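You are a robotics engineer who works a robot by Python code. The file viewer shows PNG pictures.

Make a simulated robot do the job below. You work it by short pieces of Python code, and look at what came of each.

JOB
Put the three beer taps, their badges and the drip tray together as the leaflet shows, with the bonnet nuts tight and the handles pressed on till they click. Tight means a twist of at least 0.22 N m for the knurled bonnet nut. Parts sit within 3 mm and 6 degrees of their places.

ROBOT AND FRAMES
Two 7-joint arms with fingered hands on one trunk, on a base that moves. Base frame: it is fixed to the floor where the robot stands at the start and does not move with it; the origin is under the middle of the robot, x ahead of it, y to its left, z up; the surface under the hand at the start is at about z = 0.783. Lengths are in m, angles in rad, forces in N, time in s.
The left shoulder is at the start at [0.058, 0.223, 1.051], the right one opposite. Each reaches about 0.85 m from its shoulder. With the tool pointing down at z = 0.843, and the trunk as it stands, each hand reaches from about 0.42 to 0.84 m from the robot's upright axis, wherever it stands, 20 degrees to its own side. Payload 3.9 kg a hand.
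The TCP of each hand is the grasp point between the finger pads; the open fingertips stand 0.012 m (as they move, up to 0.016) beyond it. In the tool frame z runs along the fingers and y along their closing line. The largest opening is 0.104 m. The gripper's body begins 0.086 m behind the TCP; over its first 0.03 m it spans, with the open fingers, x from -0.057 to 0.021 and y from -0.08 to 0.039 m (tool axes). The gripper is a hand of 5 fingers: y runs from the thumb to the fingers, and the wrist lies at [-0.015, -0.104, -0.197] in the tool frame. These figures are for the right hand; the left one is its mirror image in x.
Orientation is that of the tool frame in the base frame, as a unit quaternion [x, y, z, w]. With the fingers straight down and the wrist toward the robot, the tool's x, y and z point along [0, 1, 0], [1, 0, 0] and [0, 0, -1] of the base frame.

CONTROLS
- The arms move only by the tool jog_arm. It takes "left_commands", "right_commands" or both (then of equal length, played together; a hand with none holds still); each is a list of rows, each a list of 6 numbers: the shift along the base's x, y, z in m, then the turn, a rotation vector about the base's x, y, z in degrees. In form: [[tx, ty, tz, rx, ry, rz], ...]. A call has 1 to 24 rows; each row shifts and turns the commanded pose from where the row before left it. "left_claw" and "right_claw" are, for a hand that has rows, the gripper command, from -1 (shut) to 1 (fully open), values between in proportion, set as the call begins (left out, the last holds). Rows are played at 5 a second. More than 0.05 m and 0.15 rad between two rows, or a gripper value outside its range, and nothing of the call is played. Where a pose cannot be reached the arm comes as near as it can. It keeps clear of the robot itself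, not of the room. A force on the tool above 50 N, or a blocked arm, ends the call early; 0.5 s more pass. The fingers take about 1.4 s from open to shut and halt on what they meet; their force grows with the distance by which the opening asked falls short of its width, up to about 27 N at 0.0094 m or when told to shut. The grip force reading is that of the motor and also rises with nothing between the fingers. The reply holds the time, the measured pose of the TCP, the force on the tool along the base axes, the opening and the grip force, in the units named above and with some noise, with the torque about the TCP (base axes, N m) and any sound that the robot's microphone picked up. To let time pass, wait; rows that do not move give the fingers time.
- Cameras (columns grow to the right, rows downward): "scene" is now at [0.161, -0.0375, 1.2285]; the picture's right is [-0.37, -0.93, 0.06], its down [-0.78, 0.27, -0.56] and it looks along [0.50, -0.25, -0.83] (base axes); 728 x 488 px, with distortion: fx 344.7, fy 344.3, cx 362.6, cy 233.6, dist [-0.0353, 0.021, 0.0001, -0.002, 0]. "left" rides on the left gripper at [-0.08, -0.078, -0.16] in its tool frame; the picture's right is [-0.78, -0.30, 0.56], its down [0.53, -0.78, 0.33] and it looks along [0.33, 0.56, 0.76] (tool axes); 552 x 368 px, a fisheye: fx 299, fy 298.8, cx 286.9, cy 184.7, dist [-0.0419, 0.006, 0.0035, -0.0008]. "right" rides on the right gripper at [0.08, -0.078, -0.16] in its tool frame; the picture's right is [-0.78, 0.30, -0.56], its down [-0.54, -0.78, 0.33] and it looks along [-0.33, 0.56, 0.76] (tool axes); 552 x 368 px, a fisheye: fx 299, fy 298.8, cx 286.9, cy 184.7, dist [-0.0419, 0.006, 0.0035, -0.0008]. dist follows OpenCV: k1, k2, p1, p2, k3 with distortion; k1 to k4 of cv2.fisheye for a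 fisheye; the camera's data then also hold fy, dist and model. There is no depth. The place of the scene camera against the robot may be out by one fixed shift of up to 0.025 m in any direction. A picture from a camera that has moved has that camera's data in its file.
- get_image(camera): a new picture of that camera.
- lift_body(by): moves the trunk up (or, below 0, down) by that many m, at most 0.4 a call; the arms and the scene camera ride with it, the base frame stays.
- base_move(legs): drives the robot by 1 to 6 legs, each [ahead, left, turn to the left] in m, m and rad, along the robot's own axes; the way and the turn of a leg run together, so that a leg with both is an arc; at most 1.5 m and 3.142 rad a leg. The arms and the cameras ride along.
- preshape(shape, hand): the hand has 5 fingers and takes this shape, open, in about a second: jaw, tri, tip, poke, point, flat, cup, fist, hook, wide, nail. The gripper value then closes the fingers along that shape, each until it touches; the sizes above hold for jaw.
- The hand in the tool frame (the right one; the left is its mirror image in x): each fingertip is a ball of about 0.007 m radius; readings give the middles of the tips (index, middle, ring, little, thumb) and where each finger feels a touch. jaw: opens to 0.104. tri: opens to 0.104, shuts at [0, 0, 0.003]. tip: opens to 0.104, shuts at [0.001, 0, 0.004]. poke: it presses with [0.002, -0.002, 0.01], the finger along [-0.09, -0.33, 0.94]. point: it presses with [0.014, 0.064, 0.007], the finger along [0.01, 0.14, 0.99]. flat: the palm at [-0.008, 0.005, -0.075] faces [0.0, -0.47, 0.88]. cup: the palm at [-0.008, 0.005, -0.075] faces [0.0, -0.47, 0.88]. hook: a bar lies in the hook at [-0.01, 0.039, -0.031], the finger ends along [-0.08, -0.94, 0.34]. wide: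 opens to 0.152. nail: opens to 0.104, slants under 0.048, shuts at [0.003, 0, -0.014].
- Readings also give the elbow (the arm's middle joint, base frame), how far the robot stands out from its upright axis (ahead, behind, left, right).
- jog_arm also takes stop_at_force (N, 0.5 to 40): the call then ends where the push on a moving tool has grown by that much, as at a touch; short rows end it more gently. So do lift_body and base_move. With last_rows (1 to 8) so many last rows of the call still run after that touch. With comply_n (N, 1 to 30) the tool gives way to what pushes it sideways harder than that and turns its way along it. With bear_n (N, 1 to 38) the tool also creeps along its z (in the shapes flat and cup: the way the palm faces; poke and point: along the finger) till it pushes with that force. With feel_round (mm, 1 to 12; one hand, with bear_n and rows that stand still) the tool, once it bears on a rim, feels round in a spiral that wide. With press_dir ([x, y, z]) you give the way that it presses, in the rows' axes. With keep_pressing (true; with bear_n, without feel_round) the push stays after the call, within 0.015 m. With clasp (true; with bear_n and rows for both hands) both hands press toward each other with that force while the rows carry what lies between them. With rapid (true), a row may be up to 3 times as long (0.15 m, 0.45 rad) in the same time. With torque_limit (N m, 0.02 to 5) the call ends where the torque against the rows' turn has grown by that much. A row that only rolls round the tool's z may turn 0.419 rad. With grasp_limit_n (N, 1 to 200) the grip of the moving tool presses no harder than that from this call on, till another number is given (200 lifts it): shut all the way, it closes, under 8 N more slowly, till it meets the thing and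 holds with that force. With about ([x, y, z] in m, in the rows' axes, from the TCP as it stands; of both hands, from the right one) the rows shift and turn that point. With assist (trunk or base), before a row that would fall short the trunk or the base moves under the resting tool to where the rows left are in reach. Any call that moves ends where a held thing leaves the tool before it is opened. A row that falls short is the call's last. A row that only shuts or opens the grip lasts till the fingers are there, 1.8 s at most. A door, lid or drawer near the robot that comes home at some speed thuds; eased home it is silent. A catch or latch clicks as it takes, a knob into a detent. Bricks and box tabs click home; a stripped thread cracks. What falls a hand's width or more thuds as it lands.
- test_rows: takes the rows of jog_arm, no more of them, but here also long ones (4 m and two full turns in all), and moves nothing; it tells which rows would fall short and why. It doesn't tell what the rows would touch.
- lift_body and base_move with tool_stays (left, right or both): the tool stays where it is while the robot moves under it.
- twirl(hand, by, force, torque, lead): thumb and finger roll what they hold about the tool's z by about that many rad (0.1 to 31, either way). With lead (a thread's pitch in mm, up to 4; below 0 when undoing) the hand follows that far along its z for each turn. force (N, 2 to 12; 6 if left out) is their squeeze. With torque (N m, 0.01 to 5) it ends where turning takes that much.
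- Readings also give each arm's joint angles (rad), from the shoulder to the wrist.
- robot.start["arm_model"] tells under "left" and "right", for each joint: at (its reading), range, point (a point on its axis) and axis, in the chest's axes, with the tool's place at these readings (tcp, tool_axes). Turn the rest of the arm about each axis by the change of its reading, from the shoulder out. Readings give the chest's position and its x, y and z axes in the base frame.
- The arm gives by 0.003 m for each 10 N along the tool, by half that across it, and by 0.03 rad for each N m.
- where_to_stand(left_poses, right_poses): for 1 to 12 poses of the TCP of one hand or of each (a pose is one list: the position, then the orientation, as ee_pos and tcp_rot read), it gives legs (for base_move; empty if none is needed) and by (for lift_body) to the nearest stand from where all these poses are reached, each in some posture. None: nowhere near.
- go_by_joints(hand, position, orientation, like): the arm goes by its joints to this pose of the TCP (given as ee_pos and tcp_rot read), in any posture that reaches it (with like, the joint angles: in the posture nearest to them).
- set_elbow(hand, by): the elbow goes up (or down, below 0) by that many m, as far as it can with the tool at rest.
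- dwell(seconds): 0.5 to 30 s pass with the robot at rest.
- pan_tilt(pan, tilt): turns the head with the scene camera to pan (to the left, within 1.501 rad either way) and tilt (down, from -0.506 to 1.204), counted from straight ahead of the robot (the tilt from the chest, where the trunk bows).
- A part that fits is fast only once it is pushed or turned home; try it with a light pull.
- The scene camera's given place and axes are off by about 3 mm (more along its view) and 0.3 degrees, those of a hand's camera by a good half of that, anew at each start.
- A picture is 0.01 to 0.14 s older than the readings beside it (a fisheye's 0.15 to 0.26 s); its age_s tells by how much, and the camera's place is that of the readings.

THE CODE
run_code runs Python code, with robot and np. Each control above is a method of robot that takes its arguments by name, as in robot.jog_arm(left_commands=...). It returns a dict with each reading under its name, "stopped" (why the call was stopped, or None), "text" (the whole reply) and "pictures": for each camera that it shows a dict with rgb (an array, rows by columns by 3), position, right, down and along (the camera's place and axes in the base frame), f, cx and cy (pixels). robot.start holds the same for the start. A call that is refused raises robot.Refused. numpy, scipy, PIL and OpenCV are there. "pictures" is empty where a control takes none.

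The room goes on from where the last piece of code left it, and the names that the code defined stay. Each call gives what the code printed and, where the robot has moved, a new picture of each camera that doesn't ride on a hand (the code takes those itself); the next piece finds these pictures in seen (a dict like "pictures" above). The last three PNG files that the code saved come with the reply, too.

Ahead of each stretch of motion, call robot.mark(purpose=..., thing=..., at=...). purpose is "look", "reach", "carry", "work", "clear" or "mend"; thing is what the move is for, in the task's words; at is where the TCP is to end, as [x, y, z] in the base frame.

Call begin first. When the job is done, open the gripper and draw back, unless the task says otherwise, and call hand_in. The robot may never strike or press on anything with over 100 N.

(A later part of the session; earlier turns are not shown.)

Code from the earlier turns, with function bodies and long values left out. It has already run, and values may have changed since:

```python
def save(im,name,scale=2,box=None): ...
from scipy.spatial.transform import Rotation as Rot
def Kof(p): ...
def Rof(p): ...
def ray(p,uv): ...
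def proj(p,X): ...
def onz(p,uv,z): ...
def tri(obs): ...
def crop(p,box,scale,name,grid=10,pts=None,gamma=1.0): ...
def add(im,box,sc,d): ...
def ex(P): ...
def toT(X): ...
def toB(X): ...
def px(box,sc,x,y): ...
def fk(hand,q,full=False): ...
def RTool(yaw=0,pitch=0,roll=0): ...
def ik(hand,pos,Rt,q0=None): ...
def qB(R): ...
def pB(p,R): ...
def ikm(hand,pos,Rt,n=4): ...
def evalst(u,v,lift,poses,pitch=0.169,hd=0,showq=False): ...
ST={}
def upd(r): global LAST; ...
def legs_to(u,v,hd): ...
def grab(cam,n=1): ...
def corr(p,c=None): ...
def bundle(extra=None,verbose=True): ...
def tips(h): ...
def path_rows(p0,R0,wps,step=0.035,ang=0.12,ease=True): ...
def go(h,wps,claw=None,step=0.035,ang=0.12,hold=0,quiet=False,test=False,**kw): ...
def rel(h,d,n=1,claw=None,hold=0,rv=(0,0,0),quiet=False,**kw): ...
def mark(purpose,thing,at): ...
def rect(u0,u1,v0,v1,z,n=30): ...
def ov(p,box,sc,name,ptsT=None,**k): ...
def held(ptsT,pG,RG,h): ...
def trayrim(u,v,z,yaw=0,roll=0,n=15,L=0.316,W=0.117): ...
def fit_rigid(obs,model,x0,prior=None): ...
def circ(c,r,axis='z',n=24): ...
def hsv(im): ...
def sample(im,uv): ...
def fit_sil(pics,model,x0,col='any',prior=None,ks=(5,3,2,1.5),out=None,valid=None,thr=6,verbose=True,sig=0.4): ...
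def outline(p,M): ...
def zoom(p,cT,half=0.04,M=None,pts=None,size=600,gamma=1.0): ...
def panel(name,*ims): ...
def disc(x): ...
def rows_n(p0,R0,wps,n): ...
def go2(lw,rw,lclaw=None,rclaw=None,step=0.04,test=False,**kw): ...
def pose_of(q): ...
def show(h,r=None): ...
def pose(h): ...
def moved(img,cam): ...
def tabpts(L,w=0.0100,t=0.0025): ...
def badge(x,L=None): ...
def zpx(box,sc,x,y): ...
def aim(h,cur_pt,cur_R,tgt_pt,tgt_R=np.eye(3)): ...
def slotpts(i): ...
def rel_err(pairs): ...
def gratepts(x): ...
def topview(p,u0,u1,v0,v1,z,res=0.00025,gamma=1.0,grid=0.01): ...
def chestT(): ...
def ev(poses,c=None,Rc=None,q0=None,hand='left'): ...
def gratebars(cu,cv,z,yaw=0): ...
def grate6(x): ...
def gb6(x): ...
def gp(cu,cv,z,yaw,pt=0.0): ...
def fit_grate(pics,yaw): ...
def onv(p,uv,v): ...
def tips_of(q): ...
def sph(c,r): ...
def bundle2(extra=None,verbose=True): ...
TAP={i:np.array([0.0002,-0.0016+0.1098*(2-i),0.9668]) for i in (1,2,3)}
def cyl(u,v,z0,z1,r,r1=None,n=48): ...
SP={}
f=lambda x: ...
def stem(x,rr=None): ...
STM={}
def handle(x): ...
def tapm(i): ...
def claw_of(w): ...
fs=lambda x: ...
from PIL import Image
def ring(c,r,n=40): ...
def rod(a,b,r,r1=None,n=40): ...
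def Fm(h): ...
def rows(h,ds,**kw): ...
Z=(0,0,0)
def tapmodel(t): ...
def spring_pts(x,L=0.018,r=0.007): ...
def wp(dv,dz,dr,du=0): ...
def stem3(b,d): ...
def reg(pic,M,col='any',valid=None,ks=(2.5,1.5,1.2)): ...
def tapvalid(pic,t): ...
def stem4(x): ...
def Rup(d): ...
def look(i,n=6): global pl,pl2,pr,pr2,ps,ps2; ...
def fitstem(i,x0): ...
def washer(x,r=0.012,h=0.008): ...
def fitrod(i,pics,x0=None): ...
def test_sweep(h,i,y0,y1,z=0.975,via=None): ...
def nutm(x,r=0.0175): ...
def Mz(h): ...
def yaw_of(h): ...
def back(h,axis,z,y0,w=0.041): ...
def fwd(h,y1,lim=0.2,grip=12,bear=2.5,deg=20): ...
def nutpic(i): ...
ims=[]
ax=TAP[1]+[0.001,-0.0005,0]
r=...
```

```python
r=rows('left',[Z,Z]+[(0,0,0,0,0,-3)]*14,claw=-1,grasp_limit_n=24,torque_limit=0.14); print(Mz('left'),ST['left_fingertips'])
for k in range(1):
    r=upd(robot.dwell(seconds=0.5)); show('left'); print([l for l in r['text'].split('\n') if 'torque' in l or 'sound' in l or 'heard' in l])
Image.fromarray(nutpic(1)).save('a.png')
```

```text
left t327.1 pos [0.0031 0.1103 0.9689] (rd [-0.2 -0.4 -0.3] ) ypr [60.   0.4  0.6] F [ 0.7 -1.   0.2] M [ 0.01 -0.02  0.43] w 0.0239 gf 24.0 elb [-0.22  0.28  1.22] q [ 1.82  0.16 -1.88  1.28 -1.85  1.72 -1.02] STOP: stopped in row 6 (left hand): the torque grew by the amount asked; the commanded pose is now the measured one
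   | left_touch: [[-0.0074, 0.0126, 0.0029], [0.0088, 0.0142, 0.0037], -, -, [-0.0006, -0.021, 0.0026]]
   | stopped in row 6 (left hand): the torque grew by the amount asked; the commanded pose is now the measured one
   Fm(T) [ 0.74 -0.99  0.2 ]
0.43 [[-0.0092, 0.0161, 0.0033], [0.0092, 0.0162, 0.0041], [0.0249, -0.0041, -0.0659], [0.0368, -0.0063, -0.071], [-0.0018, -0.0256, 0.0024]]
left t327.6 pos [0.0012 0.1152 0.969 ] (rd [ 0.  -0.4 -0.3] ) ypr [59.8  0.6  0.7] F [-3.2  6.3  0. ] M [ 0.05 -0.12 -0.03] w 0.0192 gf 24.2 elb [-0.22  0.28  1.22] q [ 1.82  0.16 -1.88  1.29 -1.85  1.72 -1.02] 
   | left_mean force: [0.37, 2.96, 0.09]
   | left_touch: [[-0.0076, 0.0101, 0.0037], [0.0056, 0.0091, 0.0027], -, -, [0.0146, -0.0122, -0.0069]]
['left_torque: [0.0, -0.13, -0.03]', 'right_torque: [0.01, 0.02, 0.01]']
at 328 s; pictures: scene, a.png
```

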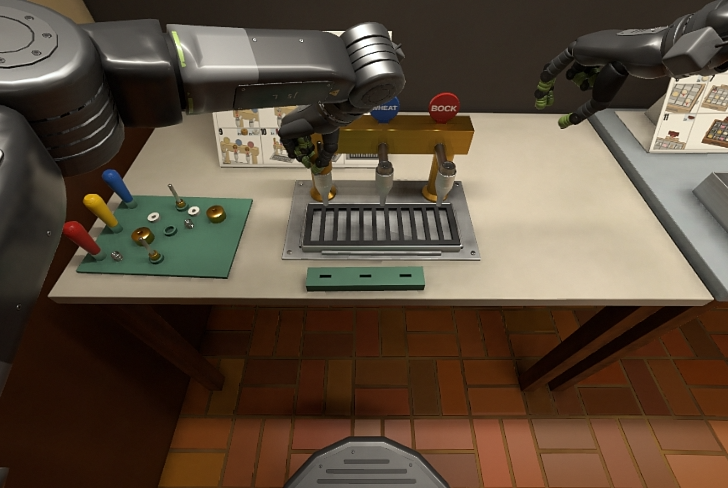

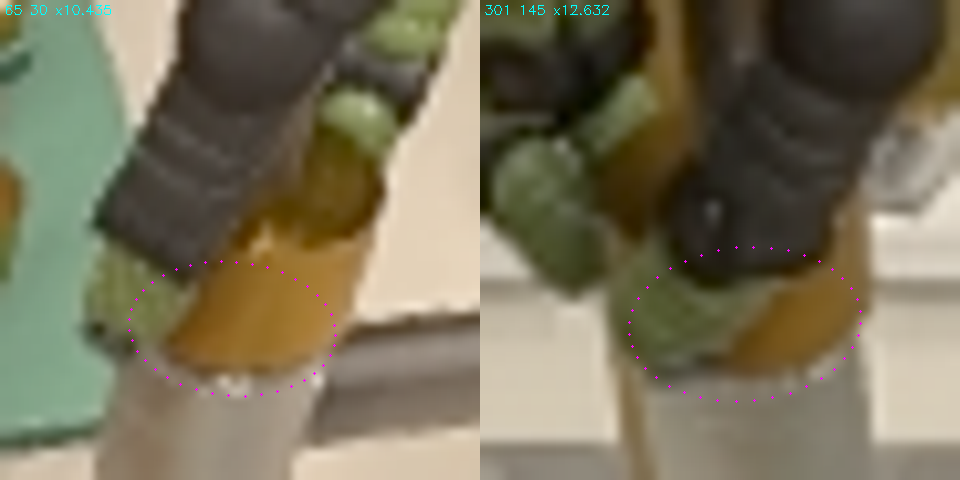

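```python
p,R=pose('left')
mark('clear','bonnet nut',p+[0,0,0.07])
r=rows('left',[Z,Z,Z,(-0.001,-0.004,0.004),(0,0,0.016)],claw=claw_of(0.05),grasp_limit_n=6)
p,R=pose('left'); S=SP['C']; Rg=RTool(-15,0,17)
h0=np.array([S[0],S[1]-0.015,0.90])
W=[(p+[0,0,0.045],RTool(55)),(p+[0,0.05,0.06],RTool(42)),(np.array([0.003,0.29,1.0]),RTool(10,0,8)),(h0,Rg)]
go('left',W,test=True)
mark('reach','spring',[S[0],S[1],0.806])
r=go('left',W,step=0.04,ang=0.14)
r=upd(robot.preshape(shape='tip',hand='left'))
PC=np.array([-0.0004,-0.0012,0.0036])
g=np.array([S[0],S[1],0.8025+0.016])-Rg@PC
r=go('left',[(h0+[0,0.002,-0.005],Rg),(h0+[0,0.004,-0.012],Rg),(h0+[0,0.005,-0.02],Rg),(h0+[0,0.007,-0.03],Rg),(g+[0,-0.004,0.03],Rg),(g,Rg)],claw=claw_of(0.022),step=0.015,hold=2); print(ST['left_fingertips'])
pl=grab('left',6); tp=tips_of(pl); mid=(tp[0]+tp[4])/2; print(pose_of(pl)[0],tp.round(4),mid)
xsp=fit_sil([pl],lambda x:[cyl(x[0],x[1],0.7885,0.8065,0.007)],[S[0],S[1]],col='notmat',out='mat')
cs=np.array([S[0],S[1],0.805]); Ms=[cyl(xsp[0],xsp[1],0.7885,0.8065,0.007)]
panel('a.png',zoom(pl,cs,0.04,size=650,gamma=0.7,M=Ms,pts=np.linspace(tp[0],tp[4],12)),zoom(grab('scene',3),cs+[0,0.0,0.02],0.07,size=650,gamma=0.7,M=Ms),zoom(grab('right',3),cs+[0,0,0.02],0.06,size=650,gamma=0.7,M=Ms))
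pr=grab('right',6); ps=grab('scene',6)
panel('b.png',zoom(pr,TAP[1]+[0,0,0.01],0.045,size=650,gamma=0.7,M=tapmodel(TAP[1])),zoom(ps,TAP[1]+[0,0,0.01],0.045,size=650,gamma=0.7,M=tapmodel(TAP[1])))
```

```text
left t330.2 pos [0.0015 0.1052 0.99  ] (rd [-0.6 -0.3 -0.2] ) ypr [59.   0.2  0.5] F [ 1.2  0.2 -0.3] M [ 0.04  0.02 -0.02] w 0.0508 gf 0.1 elb [-0.22  0.28  1.23] q [ 1.85  0.16 -1.86  1.28 -1.83  1.74 -1.05] 
   Fm(T) [ 1.22  0.19 -0.3 ]
14 every row is in reach
left fingertips at the last pose, as now bent (base frame): [[0.597, 0.021, 0.893], [0.607, 0.034, 0.898], [0.575, 0.057, 0.96], [0.579, 0.065, 0.969], [0.55, 0.067, 0.896]]
left t333.1 pos [0.008  0.3919 0.9005] (rd [-0.2 -0.7 -1.1] ) ypr [-14.8  -0.1  16.6] F [-0.6 -0.2 -0.1] M [-0.03 -0.    0.02] w 0.0508 gf 0.0 elb [-0.36  0.51  1.19] q [ 1.78  1.01 -2.02  1.6  -2.1   0.76 -2.6 ] 
left t336.4 pos [0.0086 0.4048 0.8211] (rd [-0.2 -0.3 -0.3] ) ypr [-15.3   0.3  17.3] F [ 0.4 -0.5  0.4] M [ 0.05  0.01 -0.01] w 0.0193 gf 0.1 elb [-0.35  0.51  1.15] q [ 1.61  0.99 -2.03  1.52 -2.26  0.63 -2.5 ] 
   | left_mean force: [0.02, -0.04, -0.21]
[[0.0008, 0.0175, 0.0044], [0.0093, -0.0045, -0.0474], [0.0245, -0.0072, -0.0551], [0.0367, -0.0076, -0.0622], [0.0007, -0.0192, 0.003]]
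[0.0088 0.4051 0.8215] [[ 0.0262  0.4025  0.8176]
 [ 0.0028  0.4013  0.8695]
 [ 0.0034  0.4138  0.8813]
 [ 0.0055  0.4232  0.8917]
 [-0.0093  0.4116  0.8187]] [0.0085 0.407  0.8181]
sil [0.006  0.4057] n [(0, 0, 51)] med res px 0.34
at 336 s; pictures: scene, a.png, b.png
```

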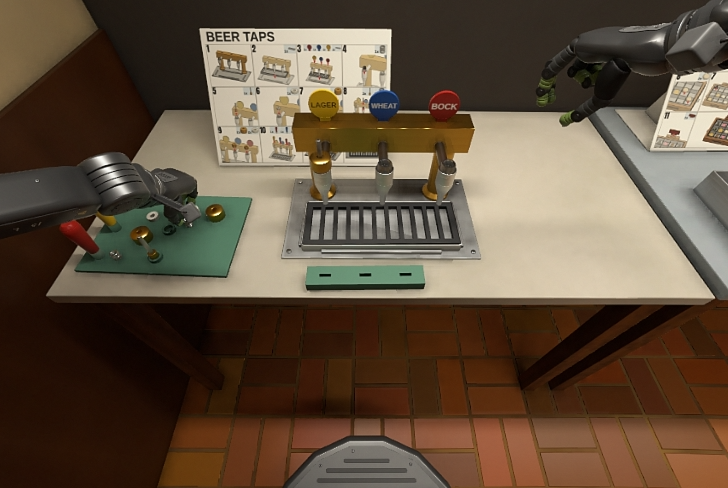

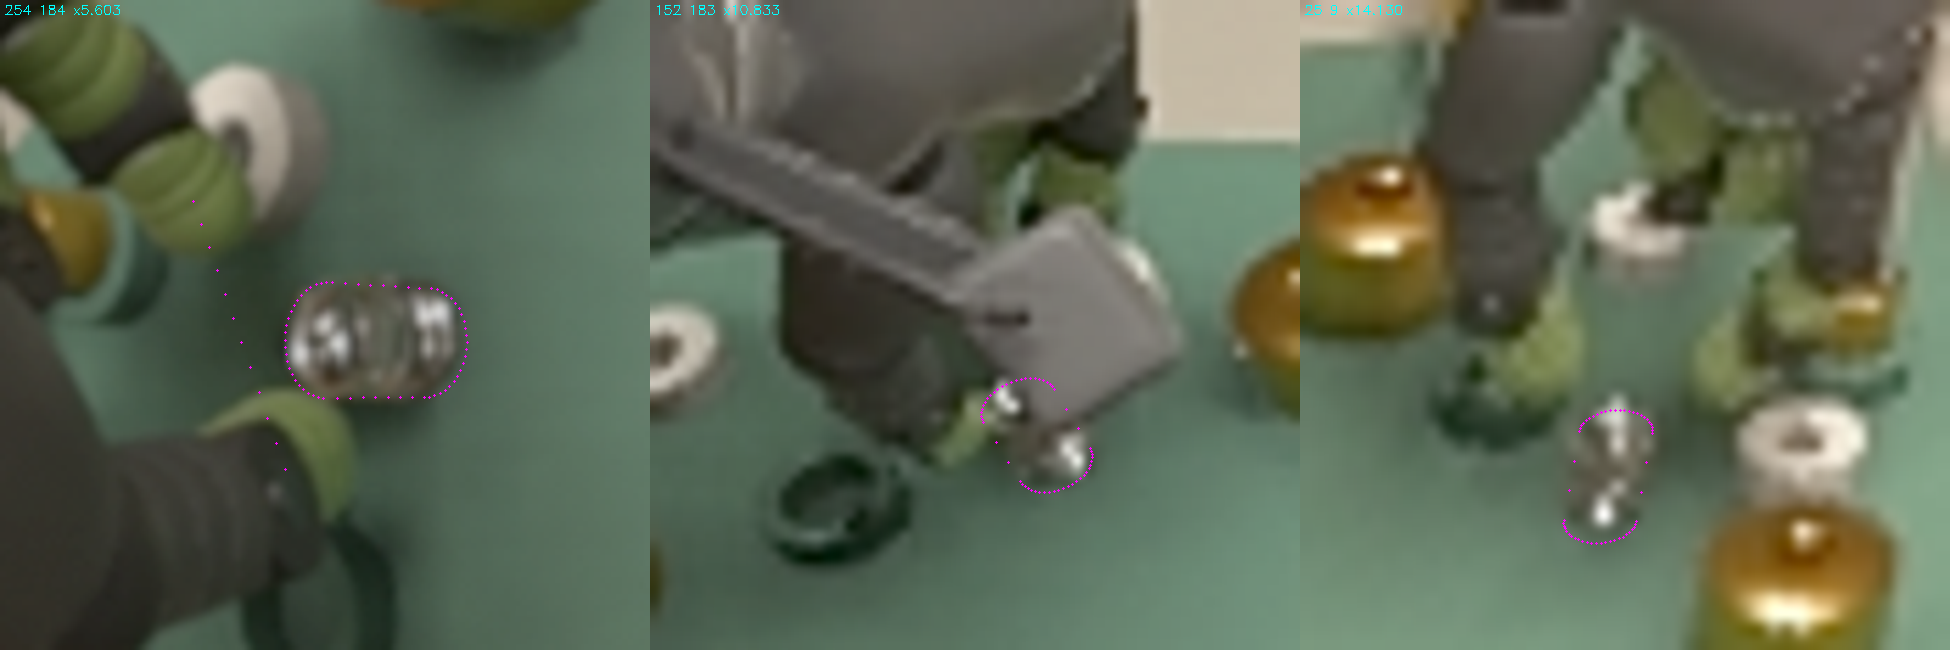

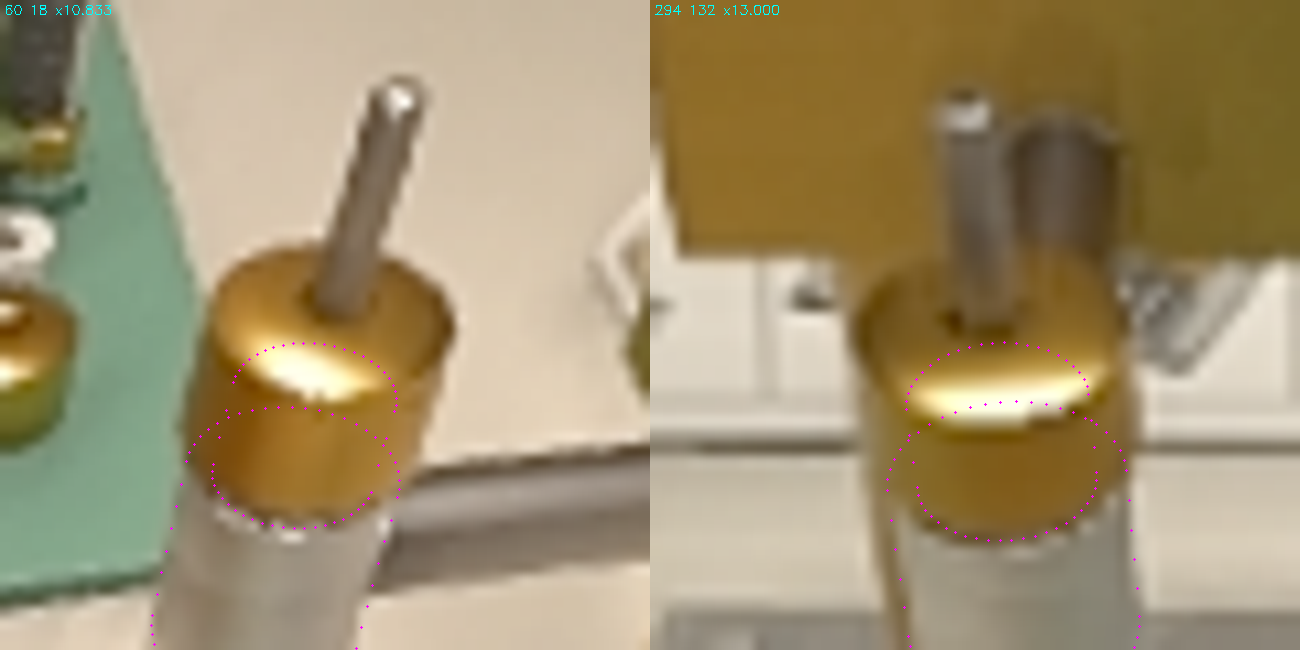

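```python
r=rows('left',[(-0.0012,-0.0005,-0.006),(0,0,-0.005),(0,0,-0.0045),Z,Z],stop_at_force=3)
pl=grab('left',6); tp=tips_of(pl); mid=(tp[0]+tp[4])/2; print(pose_of(pl)[0],tp[[0,4]].round(4),mid)
xsp=fit_sil([pl],lambda x:[cyl(x[0],x[1],0.7885,0.8065,0.007)],xsp,col='notmat',out='mat')
Ms=[cyl(xsp[0],xsp[1],0.7885,0.8065,0.007)]
panel('a.png',zoom(pl,cs,0.03,size=650,gamma=0.7,M=Ms,pts=np.linspace(tp[0],tp[4],12)))
```

```text
left t337.6 pos [0.0067 0.403  0.8067] (rd [ 0.2  0.4 -0.3] ) ypr [-15.2   0.4  17.1] F [-0.5  1.3  0.8] M [-0.01  0.01  0.  ] w 0.0209 gf 0.1 elb [-0.35  0.51  1.14] q [ 1.57  0.98 -2.02  1.5  -2.3   0.61 -2.46] 
   | left_mean force: [0.01, -0.05, -0.12]
   Fm(T) [ 0.03 -0.04 -0.12]
[0.0065 0.4026 0.8069] [[ 0.0239  0.4     0.803 ]
 [-0.0116  0.4091  0.8041]] [0.0061 0.4046 0.8036]
sil [0.0076 0.4047] n [(0, 0, 26)] med res px 0.24
at 338 s; pictures: scene, a.png
```

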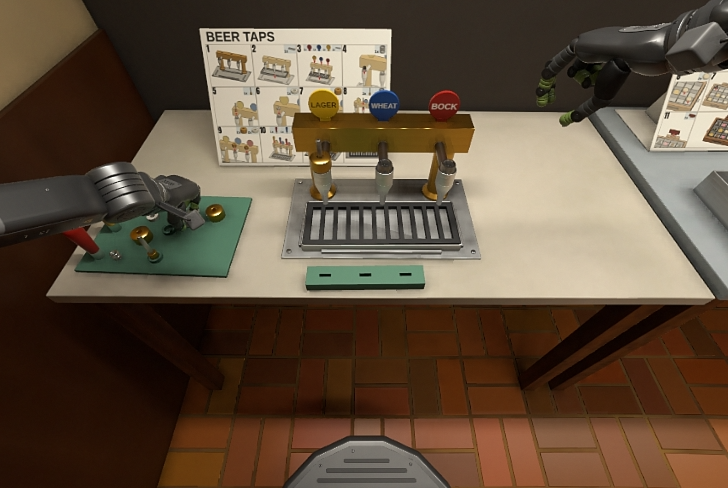

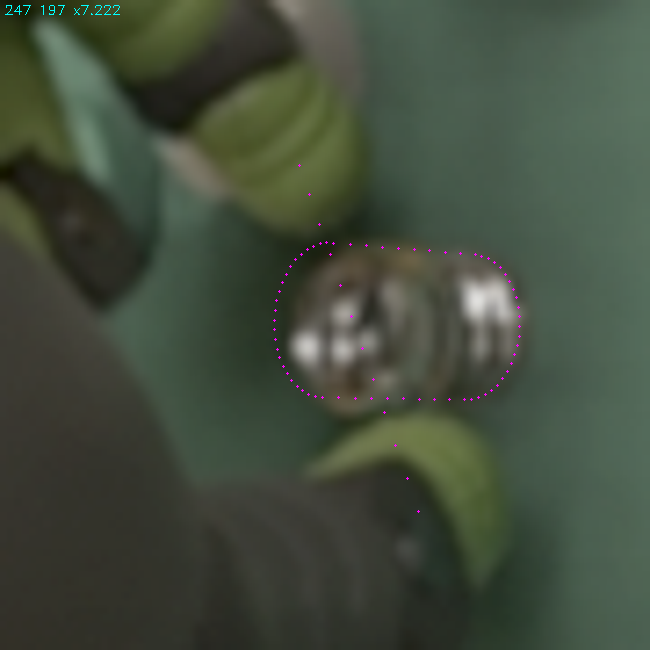

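```python
r=rows('left',[(0.0012,0.0008,-0.0013),Z])
r=rows('left',[Z],claw=-1,grasp_limit_n=6)
r=rows('left',[Z,Z]); print(ST['left_fingertips'])
plA=grab('left',6); tp=tips_of(plA); mid=(tp[0]+tp[4])/2; pcA,RcA=pose_of(plA); print(pcA,tp[[0,4]].round(4),mid)
SB=RcA.T@(np.r_[mid[:2],0.7885]-pcA); SD=RcA.T@np.array([0,0,1.]); print(SB,SD)
def springm(pic,b=None,d=None,L=0.0168,r=0.0072):
    pc,Rc=pose_of(pic); b=pc+Rc@(SB if b is None else b); d=Rc@(SD if d is None else d); return [rod(b,b+d*L,r)]
A=zoom(plA,mid,0.025,size=650,gamma=0.7,M=springm(plA))
mark('carry','spring',TAP[3]+[0,0,0.012])
r=rows('left',[(0,0,0.008),(0,-0.002,0.014),Z,Z]); print(ST['left_fingertips'])
pl=grab('left',6); tp=tips_of(pl); mid=(tp[0]+tp[4])/2
panel('a.png',A,zoom(pl,mid,0.025,size=650,gamma=0.7,M=springm(pl)),zoom(grab('right',4),mid,0.025,size=650,gamma=0.7,M=springm(pl)))
```

```text
left t338.4 pos [0.0089 0.4042 0.8048] (rd [-0.4 -0.5 -0.8] ) ypr [-15.2   0.3  17.2] F [-0.3 -0.2 -0.4] M [ 0.03 -0.01  0.03] w 0.0209 gf 0.1 elb [-0.35  0.51  1.14] q [ 1.57  0.97 -2.02  1.49 -2.3   0.6  -2.47] 
   Fm(T) [-0.33 -0.25 -0.4 ]
left t339.8 pos [0.0088 0.4041 0.8047] (rd [-0.4 -0.5 -0.8] ) ypr [-15.3   0.3  17.3] F [ 0.4 -0.8  0.1] M [-0.04  0.01  0.03] w 0.0126 gf 5.8 elb [-0.35  0.51  1.14] q [ 1.57  0.97 -2.02  1.49 -2.3   0.6  -2.47] 
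   | left_mean force: [-0.06, 0.1, 0.24]
   | left_touch: [[-0.0004, 0.0051, 0.0041], -, -, -, [0.0002, -0.009, 0.0035]]
   Fm(T) [-0.09  0.07  0.24]
left t340.5 pos [0.0088 0.4041 0.8047] (rd [-0.4 -0.5 -0.8] ) ypr [-15.3   0.3  17.2] F [-0.1 -0.1 -0.6] M [ 0.01 -0.03  0.02] w 0.0126 gf 5.3 elb [-0.35  0.51  1.14] q [ 1.57  0.97 -2.02  1.49 -2.3   0.6  -2.47] 
   | left_mean force: [0.19, 0.05, 0.16]
   | left_touch: [[-0.0011, 0.0047, 0.0038], -, -, -, [0.0002, -0.0089, 0.0037]]
   Fm(T) [0.16 0.12 0.16]
[[-0.001, 0.0097, 0.0043], [0.0083, -0.0028, -0.0584], [0.0248, -0.0046, -0.0653], [0.037, -0.0051, -0.0711], [0.0002, -0.0147, 0.0025]]
[0.0091 0.4047 0.8055] [[ 0.0186  0.4024  0.8012]
 [-0.0048  0.4094  0.8031]] [0.0069 0.4059 0.8021]
[-0.0044 -0.0026  0.0164] [ 0.2965  0.0048 -0.955 ]
left t341.5 pos [0.0087 0.4023 0.8268] (rd [ 0.3 -0.3 -0.6] ) ypr [-15.2   0.3  17.2] F [-0.2  0.1 -0.1] M [-0.02 -0.03 -0.01] w 0.0126 gf 5.8 elb [-0.35  0.51  1.15] q [ 1.62  0.99 -2.02  1.53 -2.26  0.64 -2.5 ] 
   | left_mean force: [-0.52, 0.07, 0.41]
   | left_touch: [[-0.0011, 0.0052, 0.0045], -, -, -, [0.0, -0.0087, 0.0024]]
   Fm(T) [-0.51 -0.14  0.41]
[[-0.001, 0.0097, 0.0043], [0.0084, -0.0013, -0.0588], [0.0248, -0.0046, -0.0653], [0.037, -0.0051, -0.0711], [0.0002, -0.0147, 0.0025]]
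at 341 s; pictures: scene, a.png
```

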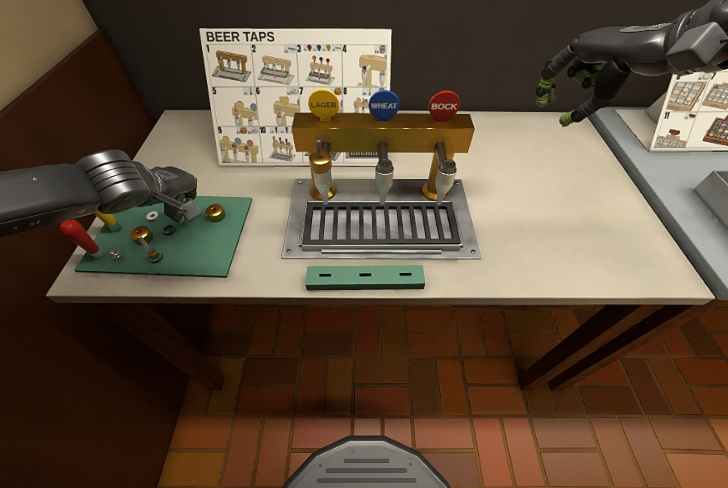

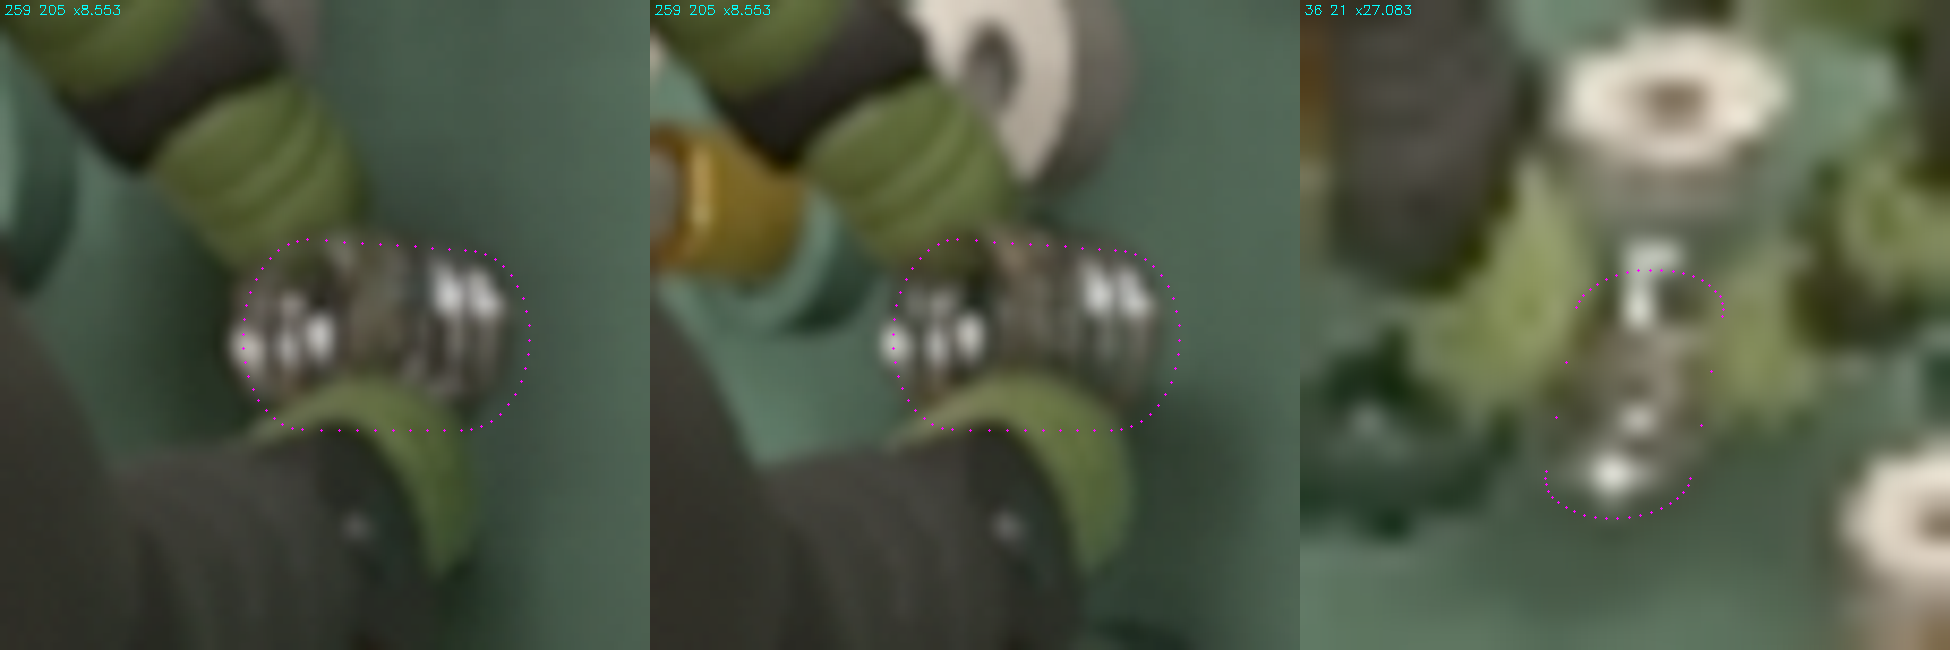

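```python
SB=SB+SD*0.0011; PS=SB+SD*0.0125
p,R=pose('left'); YW=-25; R1=RTool(YW,0,17-22); ex=np.array([-np.sin(np.radians(YW)),np.cos(np.radians(YW)),0])
g=TAP[3]+ex*0.0022+[0,0,0.0195]-R1@PS
W=[(p+[0,-0.012,0.07],R),(np.array([-0.02,0.26,1.02]),RTool(-18,0,10)),(np.array([-0.035,0.11,1.05]),RTool(-21,0,3)),(np.array([-0.015,-0.04,1.035]),RTool(-24,0,-3)),(g+[0,0.01,0.014],R1),(g,R1)]
go('left',W+[(g-[0,0,0.01],RTool(YW,0,17))],test=True)
r=go('left',W,step=0.035,hold=2); print(ST['left_fingertips'])
def springlook(i,name='a.png'):
    global pl,pr,ps
    pl=grab('left',6); pr=grab('right',6); ps=grab('scene',6); pc,Rc=pose_of(pl); t=TAP[i]
    print('pinch - tap (camera)',(pc+Rc@PS-t).round(4),' (reading)',(pose('left')[0]+pose('left')[1]@PS-t).round(4))
    M=springm(pl,L=0.0172); pts=np.vstack([ring(t,0.00875),ring(t,0.012)]); c=t+[0,0,0.008]
    panel(name,*[zoom(q,c,0.028,size=650,gamma=0.65,M=M,pts=pts) for q in (pl,pr,ps)])
springlook(3)
```

```text
23 every row is in reach
left fingertips at the last pose, as now bent (base frame): [[0.383, -0.421, 0.975], [0.368, -0.418, 1.037], [0.377, -0.406, 1.048], [0.383, -0.399, 1.056], [0.366, -0.402, 0.977]]
left t346.0 pos [ 0.0011 -0.1098  0.9882] (rd [ 0.3  0.1 -0. ] ) ypr [-25.1  -0.2  -5. ] F [-0.8  0.4  0.3] M [ 0.02 -0.01  0.03] w 0.0107 gf 6.3 elb [-0.22  0.23  1.21] q [ 1.78  0.02 -1.74  1.2  -1.79  0.96 -2.24] 
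   | left_mean force: [-0.11, -0.05, -0.1]
   | left_touch: [[-0.0007, 0.0065, 0.0035], -, -, -, [0.0003, -0.0071, 0.0035]]
[[-0.0007, 0.0114, 0.0039], [0.0084, -0.0013, -0.0588], [0.0248, -0.0046, -0.0653], [0.037, -0.0051, -0.0711], [-0.0008, -0.0144, 0.0027]]
pinch - tap (camera) [-0.002   0.0019  0.0181]  (reading) [-0.0016  0.002   0.0181]
at 346 s; pictures: scene, a.png
```

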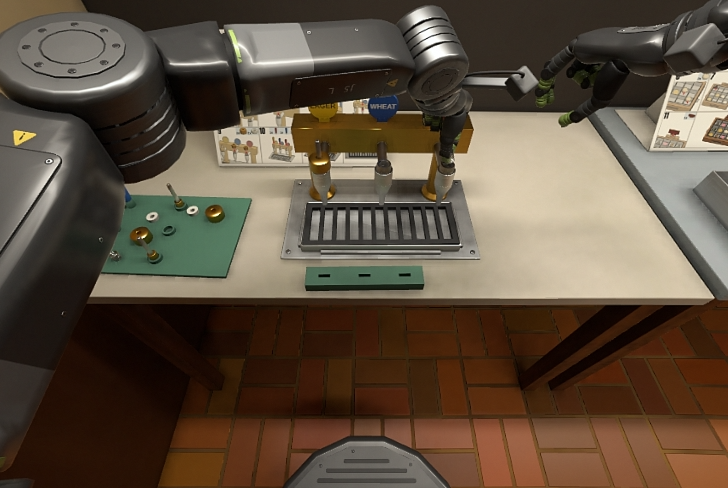

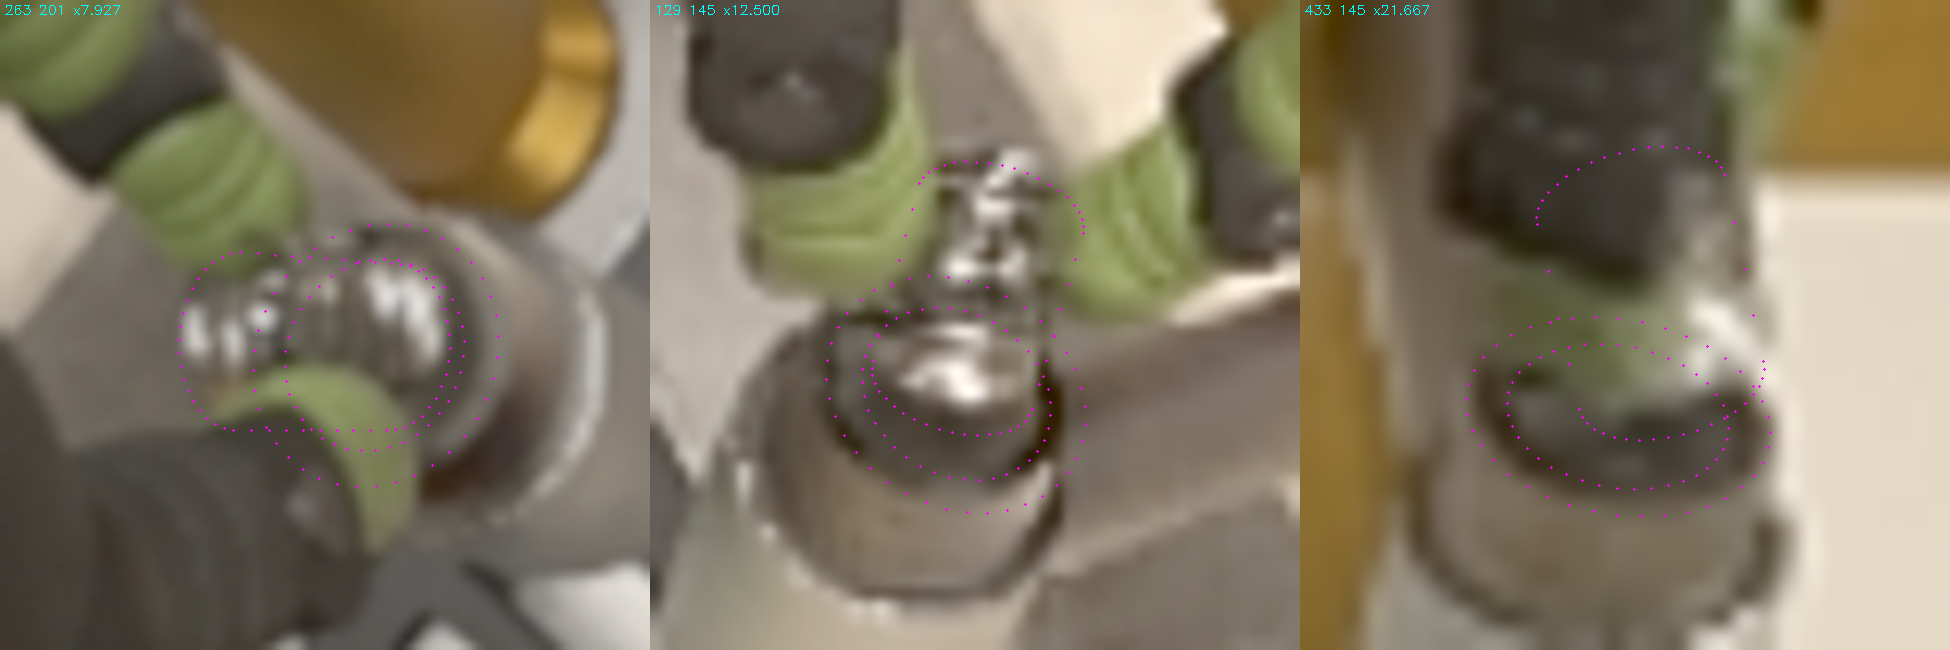

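```python
PS=PS+[0,0.001,0]; SB=SB+[0,0.001,0]
r=rows('left',[(0.002,0.0005,-0.001),(0,0,-0.002),(0,0,-0.0025),(0,0,-0.0025),Z,Z],stop_at_force=2)
springlook(3)
```

```text
left t347.3 pos [ 0.0049 -0.1112  0.9809] (rd [ 0.1 -0.5 -0.7] ) ypr [-25.   -0.1  -5. ] F [0.8 0.5 0.3] M [-0.01 -0.    0.02] w 0.0107 gf 5.8 elb [-0.22  0.23  1.21] q [ 1.77  0.02 -1.75  1.19 -1.8   0.94 -2.24] 
   | left_mean force: [-0.31, -0.44, 0.12]
   | left_touch: [[-0.001, 0.0053, 0.0037], -, -, -, [0.0001, -0.0077, 0.0029]]
   Fm(T) [-0.11 -0.53  0.12]
pinch - tap (camera) [0.0029 0.0007 0.0115]  (reading) [0.003  0.0002 0.0107]
at 347 s; pictures: scene, a.png
```

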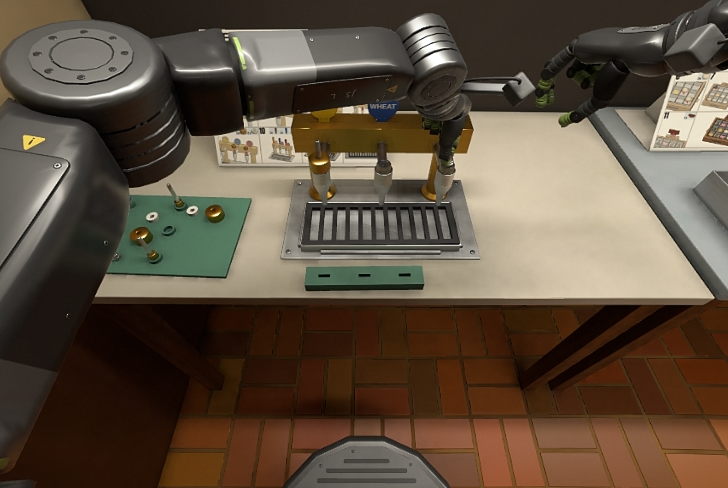

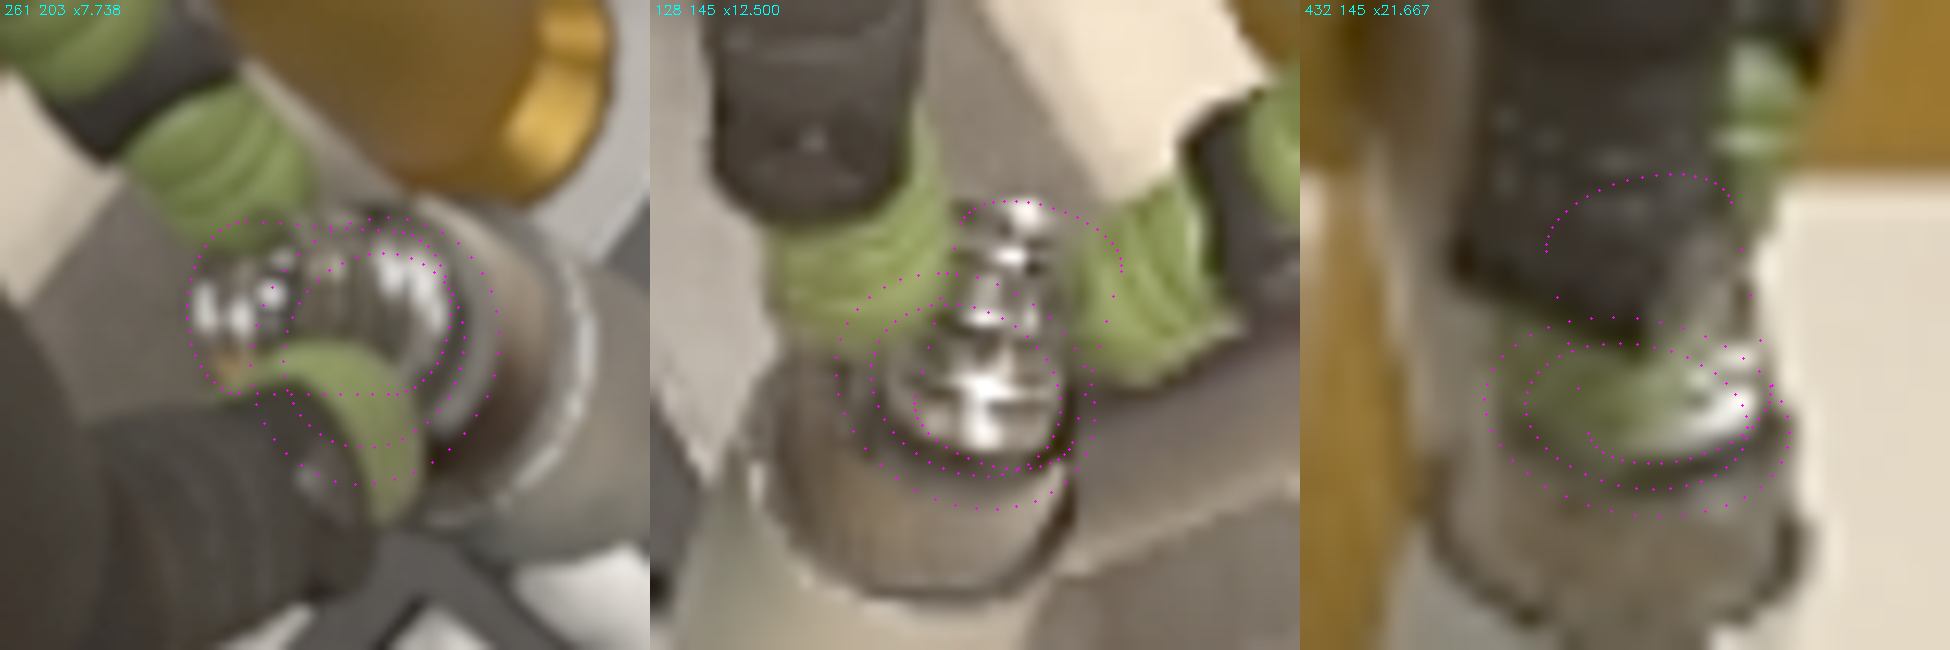

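```python
def right_spring(h,YW,r0,r1,dy,dx,dz):
    p,R=pose(h); P0=p+R@PS; ex=np.array([-np.sin(np.radians(YW)),np.cos(np.radians(YW)),0]); ey=np.array([ex[1],-ex[0],0]); W=[]
    for f,fy,fz in [(0.3,0.7,0.2),(0.65,1,0.45),(1,1,0.75),(1,1,1)]:
        Rn=Rot.from_rotvec(np.radians((r1-r0)*f)*ey).as_matrix()@R
        W.append((P0+ey*dy*fy+ex*dx*f+[0,0,dz*fz]-Rn@PS,Rn))
    ST.pop(h+'_mean force',None)
    r=go(h,W,ang=0.075,step=0.002,hold=3,stop_at_force=2.5); print(Fm(h)); return r
r=right_spring('left',YW,-5,17,-0.0014,-0.0015,-0.0035)
springlook(3)
```

```text
left t349.5 pos [ 0.0029 -0.1122  0.9772] (rd [-0.7  0.7 -0.9] ) ypr [-25.    0.1  17. ] F [-0.  -0.4 -0.5] M [ 0.04 -0.01 -0.01] w 0.0107 gf 6.3 elb [-0.22  0.18  1.2 ] q [ 1.76 -0.15 -1.74  1.12 -2.05  1.23 -2.27] 
   | left_mean force: [-0.08, 0.25, -0.02]
   | left_touch: [[-0.0012, 0.0058, 0.0043], -, -, -, [0.0001, -0.008, 0.0021]]
[-0.1711  0.199  -0.02  ]
pinch - tap (camera) [ 0.0023 -0.0003  0.008 ]  (reading) [0.0016 0.0004 0.007 ]
at 350 s; pictures: scene, a.png
```

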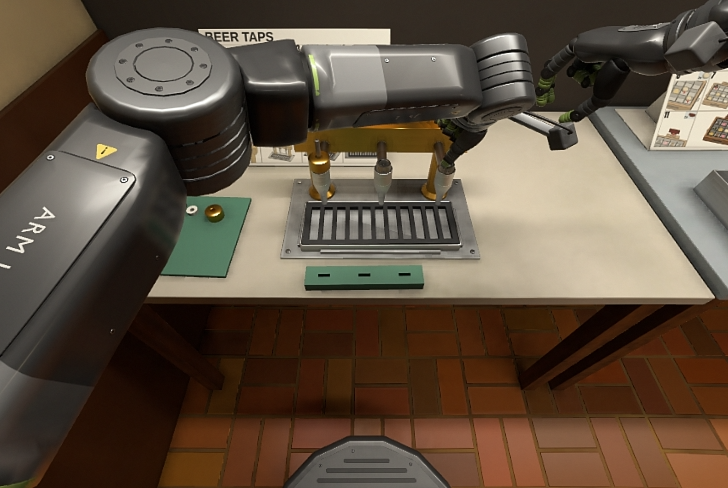

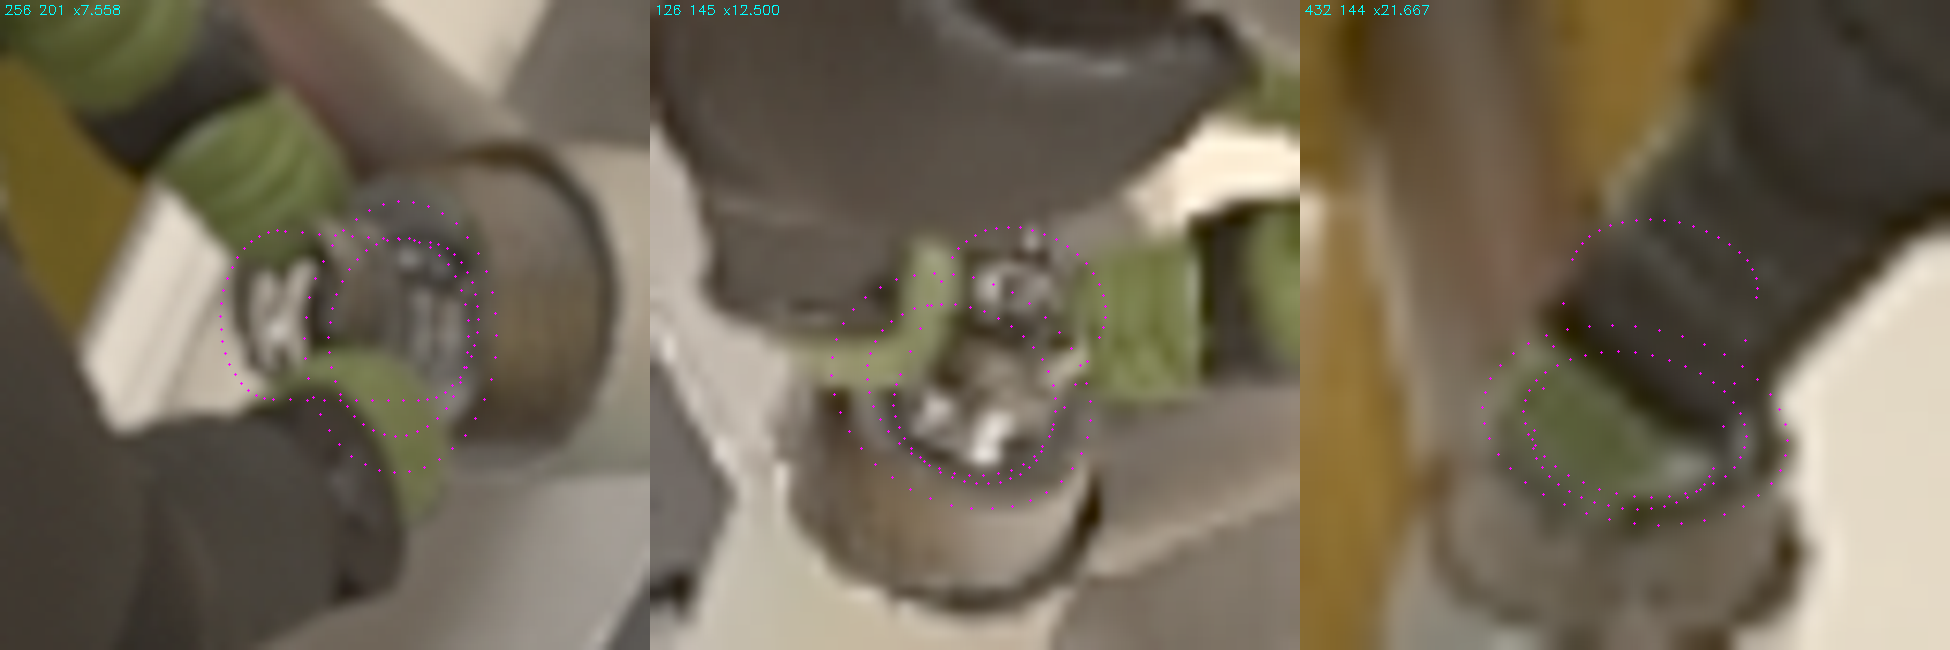

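```python
mark('clear','spring',pose('left')[0]+[0,0,0.02])
r=rows('left',[Z,Z],claw=claw_of(0.022))
pl=grab('left',4); pr=grab('right',4); c=TAP[3]+[0,0,0.005]
panel('a.png',*[zoom(q,c,0.028,size=650,gamma=0.65) for q in (pl,pr)])
```

```text
left t351.3 pos [ 0.003  -0.1122  0.9773] (rd [-0.7  0.7 -1. ] ) ypr [-25.    0.1  17. ] F [-0.1  0.4  0.1] M [-0.02 -0.01  0.02] w 0.0224 gf 0.0 elb [-0.22  0.18  1.2 ] q [ 1.76 -0.15 -1.74  1.12 -2.05  1.23 -2.27] 
   | left_mean force: [0.03, 0.0, -0.07]
   Fm(T) [ 0.03  0.01 -0.07]
at 351 s; pictures: scene, a.png
```

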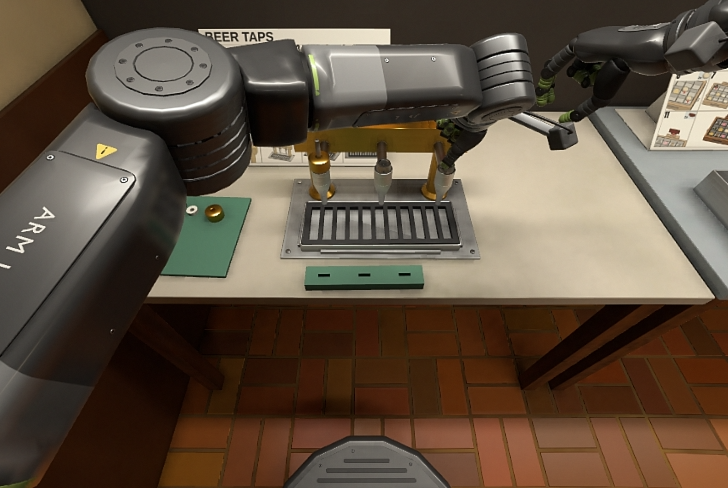

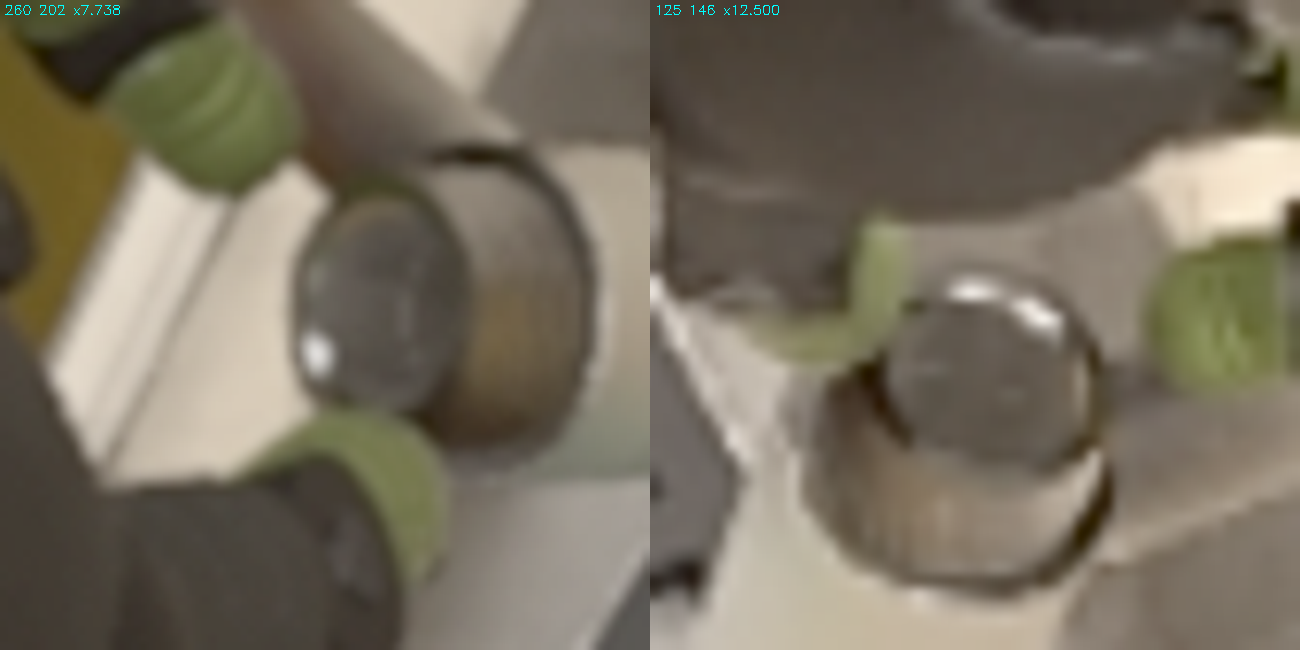

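```python
p,R=pose('left')
S=STM[3]; Rg=RTool(0,0,0); PC=np.array([-0.0004,-0.0015,0.004])
g=np.array([S[0],S[1],0.837])-Rg@PC
W=[(p+[-0.003,0.006,0.025],R),(np.array([-0.03,-0.02,1.04]),RTool(-20,0,10)),(np.array([-0.055,0.13,1.045]),RTool(-13,0,5)),(np.array([-0.072,0.36,0.95]),RTool(-3,0,1)),(g+[0,-0.004,0.055],Rg),(g+[0,0,0.03],Rg),(g,Rg)]
go('left',W,test=True)
mark('reach','stem',g)
r=go('left',W,step=0.042,hold=2)
def stemlook(S):
    global pl,tp,mid
    pl=grab('left',5); tp=tips_of(pl); mid=(tp[0]+tp[4])/2; print(pose_of(pl)[0],tp[[0,4]].round(4),mid)
    x=fit_sil([pl],lambda x:[cyl(x[0],x[1],0.797,0.8095,0.0075),cyl(x[0],x[1],0.8095,0.8585,0.004)],[S[0],S[1]],col=['brass','any'],ks=(3,2,1.5))
    cs=np.array([S[0],S[1],0.825]); Ms=stem([x[0],x[1],0.8585,0.004,0.8095,0.0075])
    panel('a.png',zoom(pl,cs,0.05,size=650,gamma=0.7,M=Ms,pts=np.linspace(tp[0],tp[4],12)),zoom(grab('scene',3),cs,0.05,size=650,gamma=0.7,M=Ms,pts=np.linspace(tp[0],tp[4],12)))
    print('stem - mid',x-mid[:2]); return x
xq=stemlook(S)
```

```text
21 every row is in reach
left fingertips at the last pose, as now bent (base frame): [[0.535, 0.122, 0.837], [0.52, 0.139, 0.889], [0.522, 0.155, 0.897], [0.526, 0.166, 0.903], [0.501, 0.137, 0.838]]
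left t356.0 pos [-0.0762  0.447   0.8433] (rd [-0.2  0.1 -0.7] ) ypr [-0.4 -0.2 -0.1] F [0.2 1.  0.6] M [ 0.01  0.   -0.01] w 0.0224 gf 0.0 elb [-0.45  0.55  1.14] q [ 1.38  1.34 -1.66  1.72 -2.05  0.69 -2.52] 
   | left_mean force: [0.22, 0.11, -0.19]
[-0.076   0.4469  0.8441] [[-0.0583  0.4473  0.8396]
 [-0.0952  0.4467  0.8409]] [-0.0767  0.447   0.8403]
sil [-0.0776  0.4431] n [(0, 0, 18), (0, 1, 70)] med res px 0.27
stem - mid [-0.0009 -0.0039]
at 356 s; pictures: scene, a.png
```

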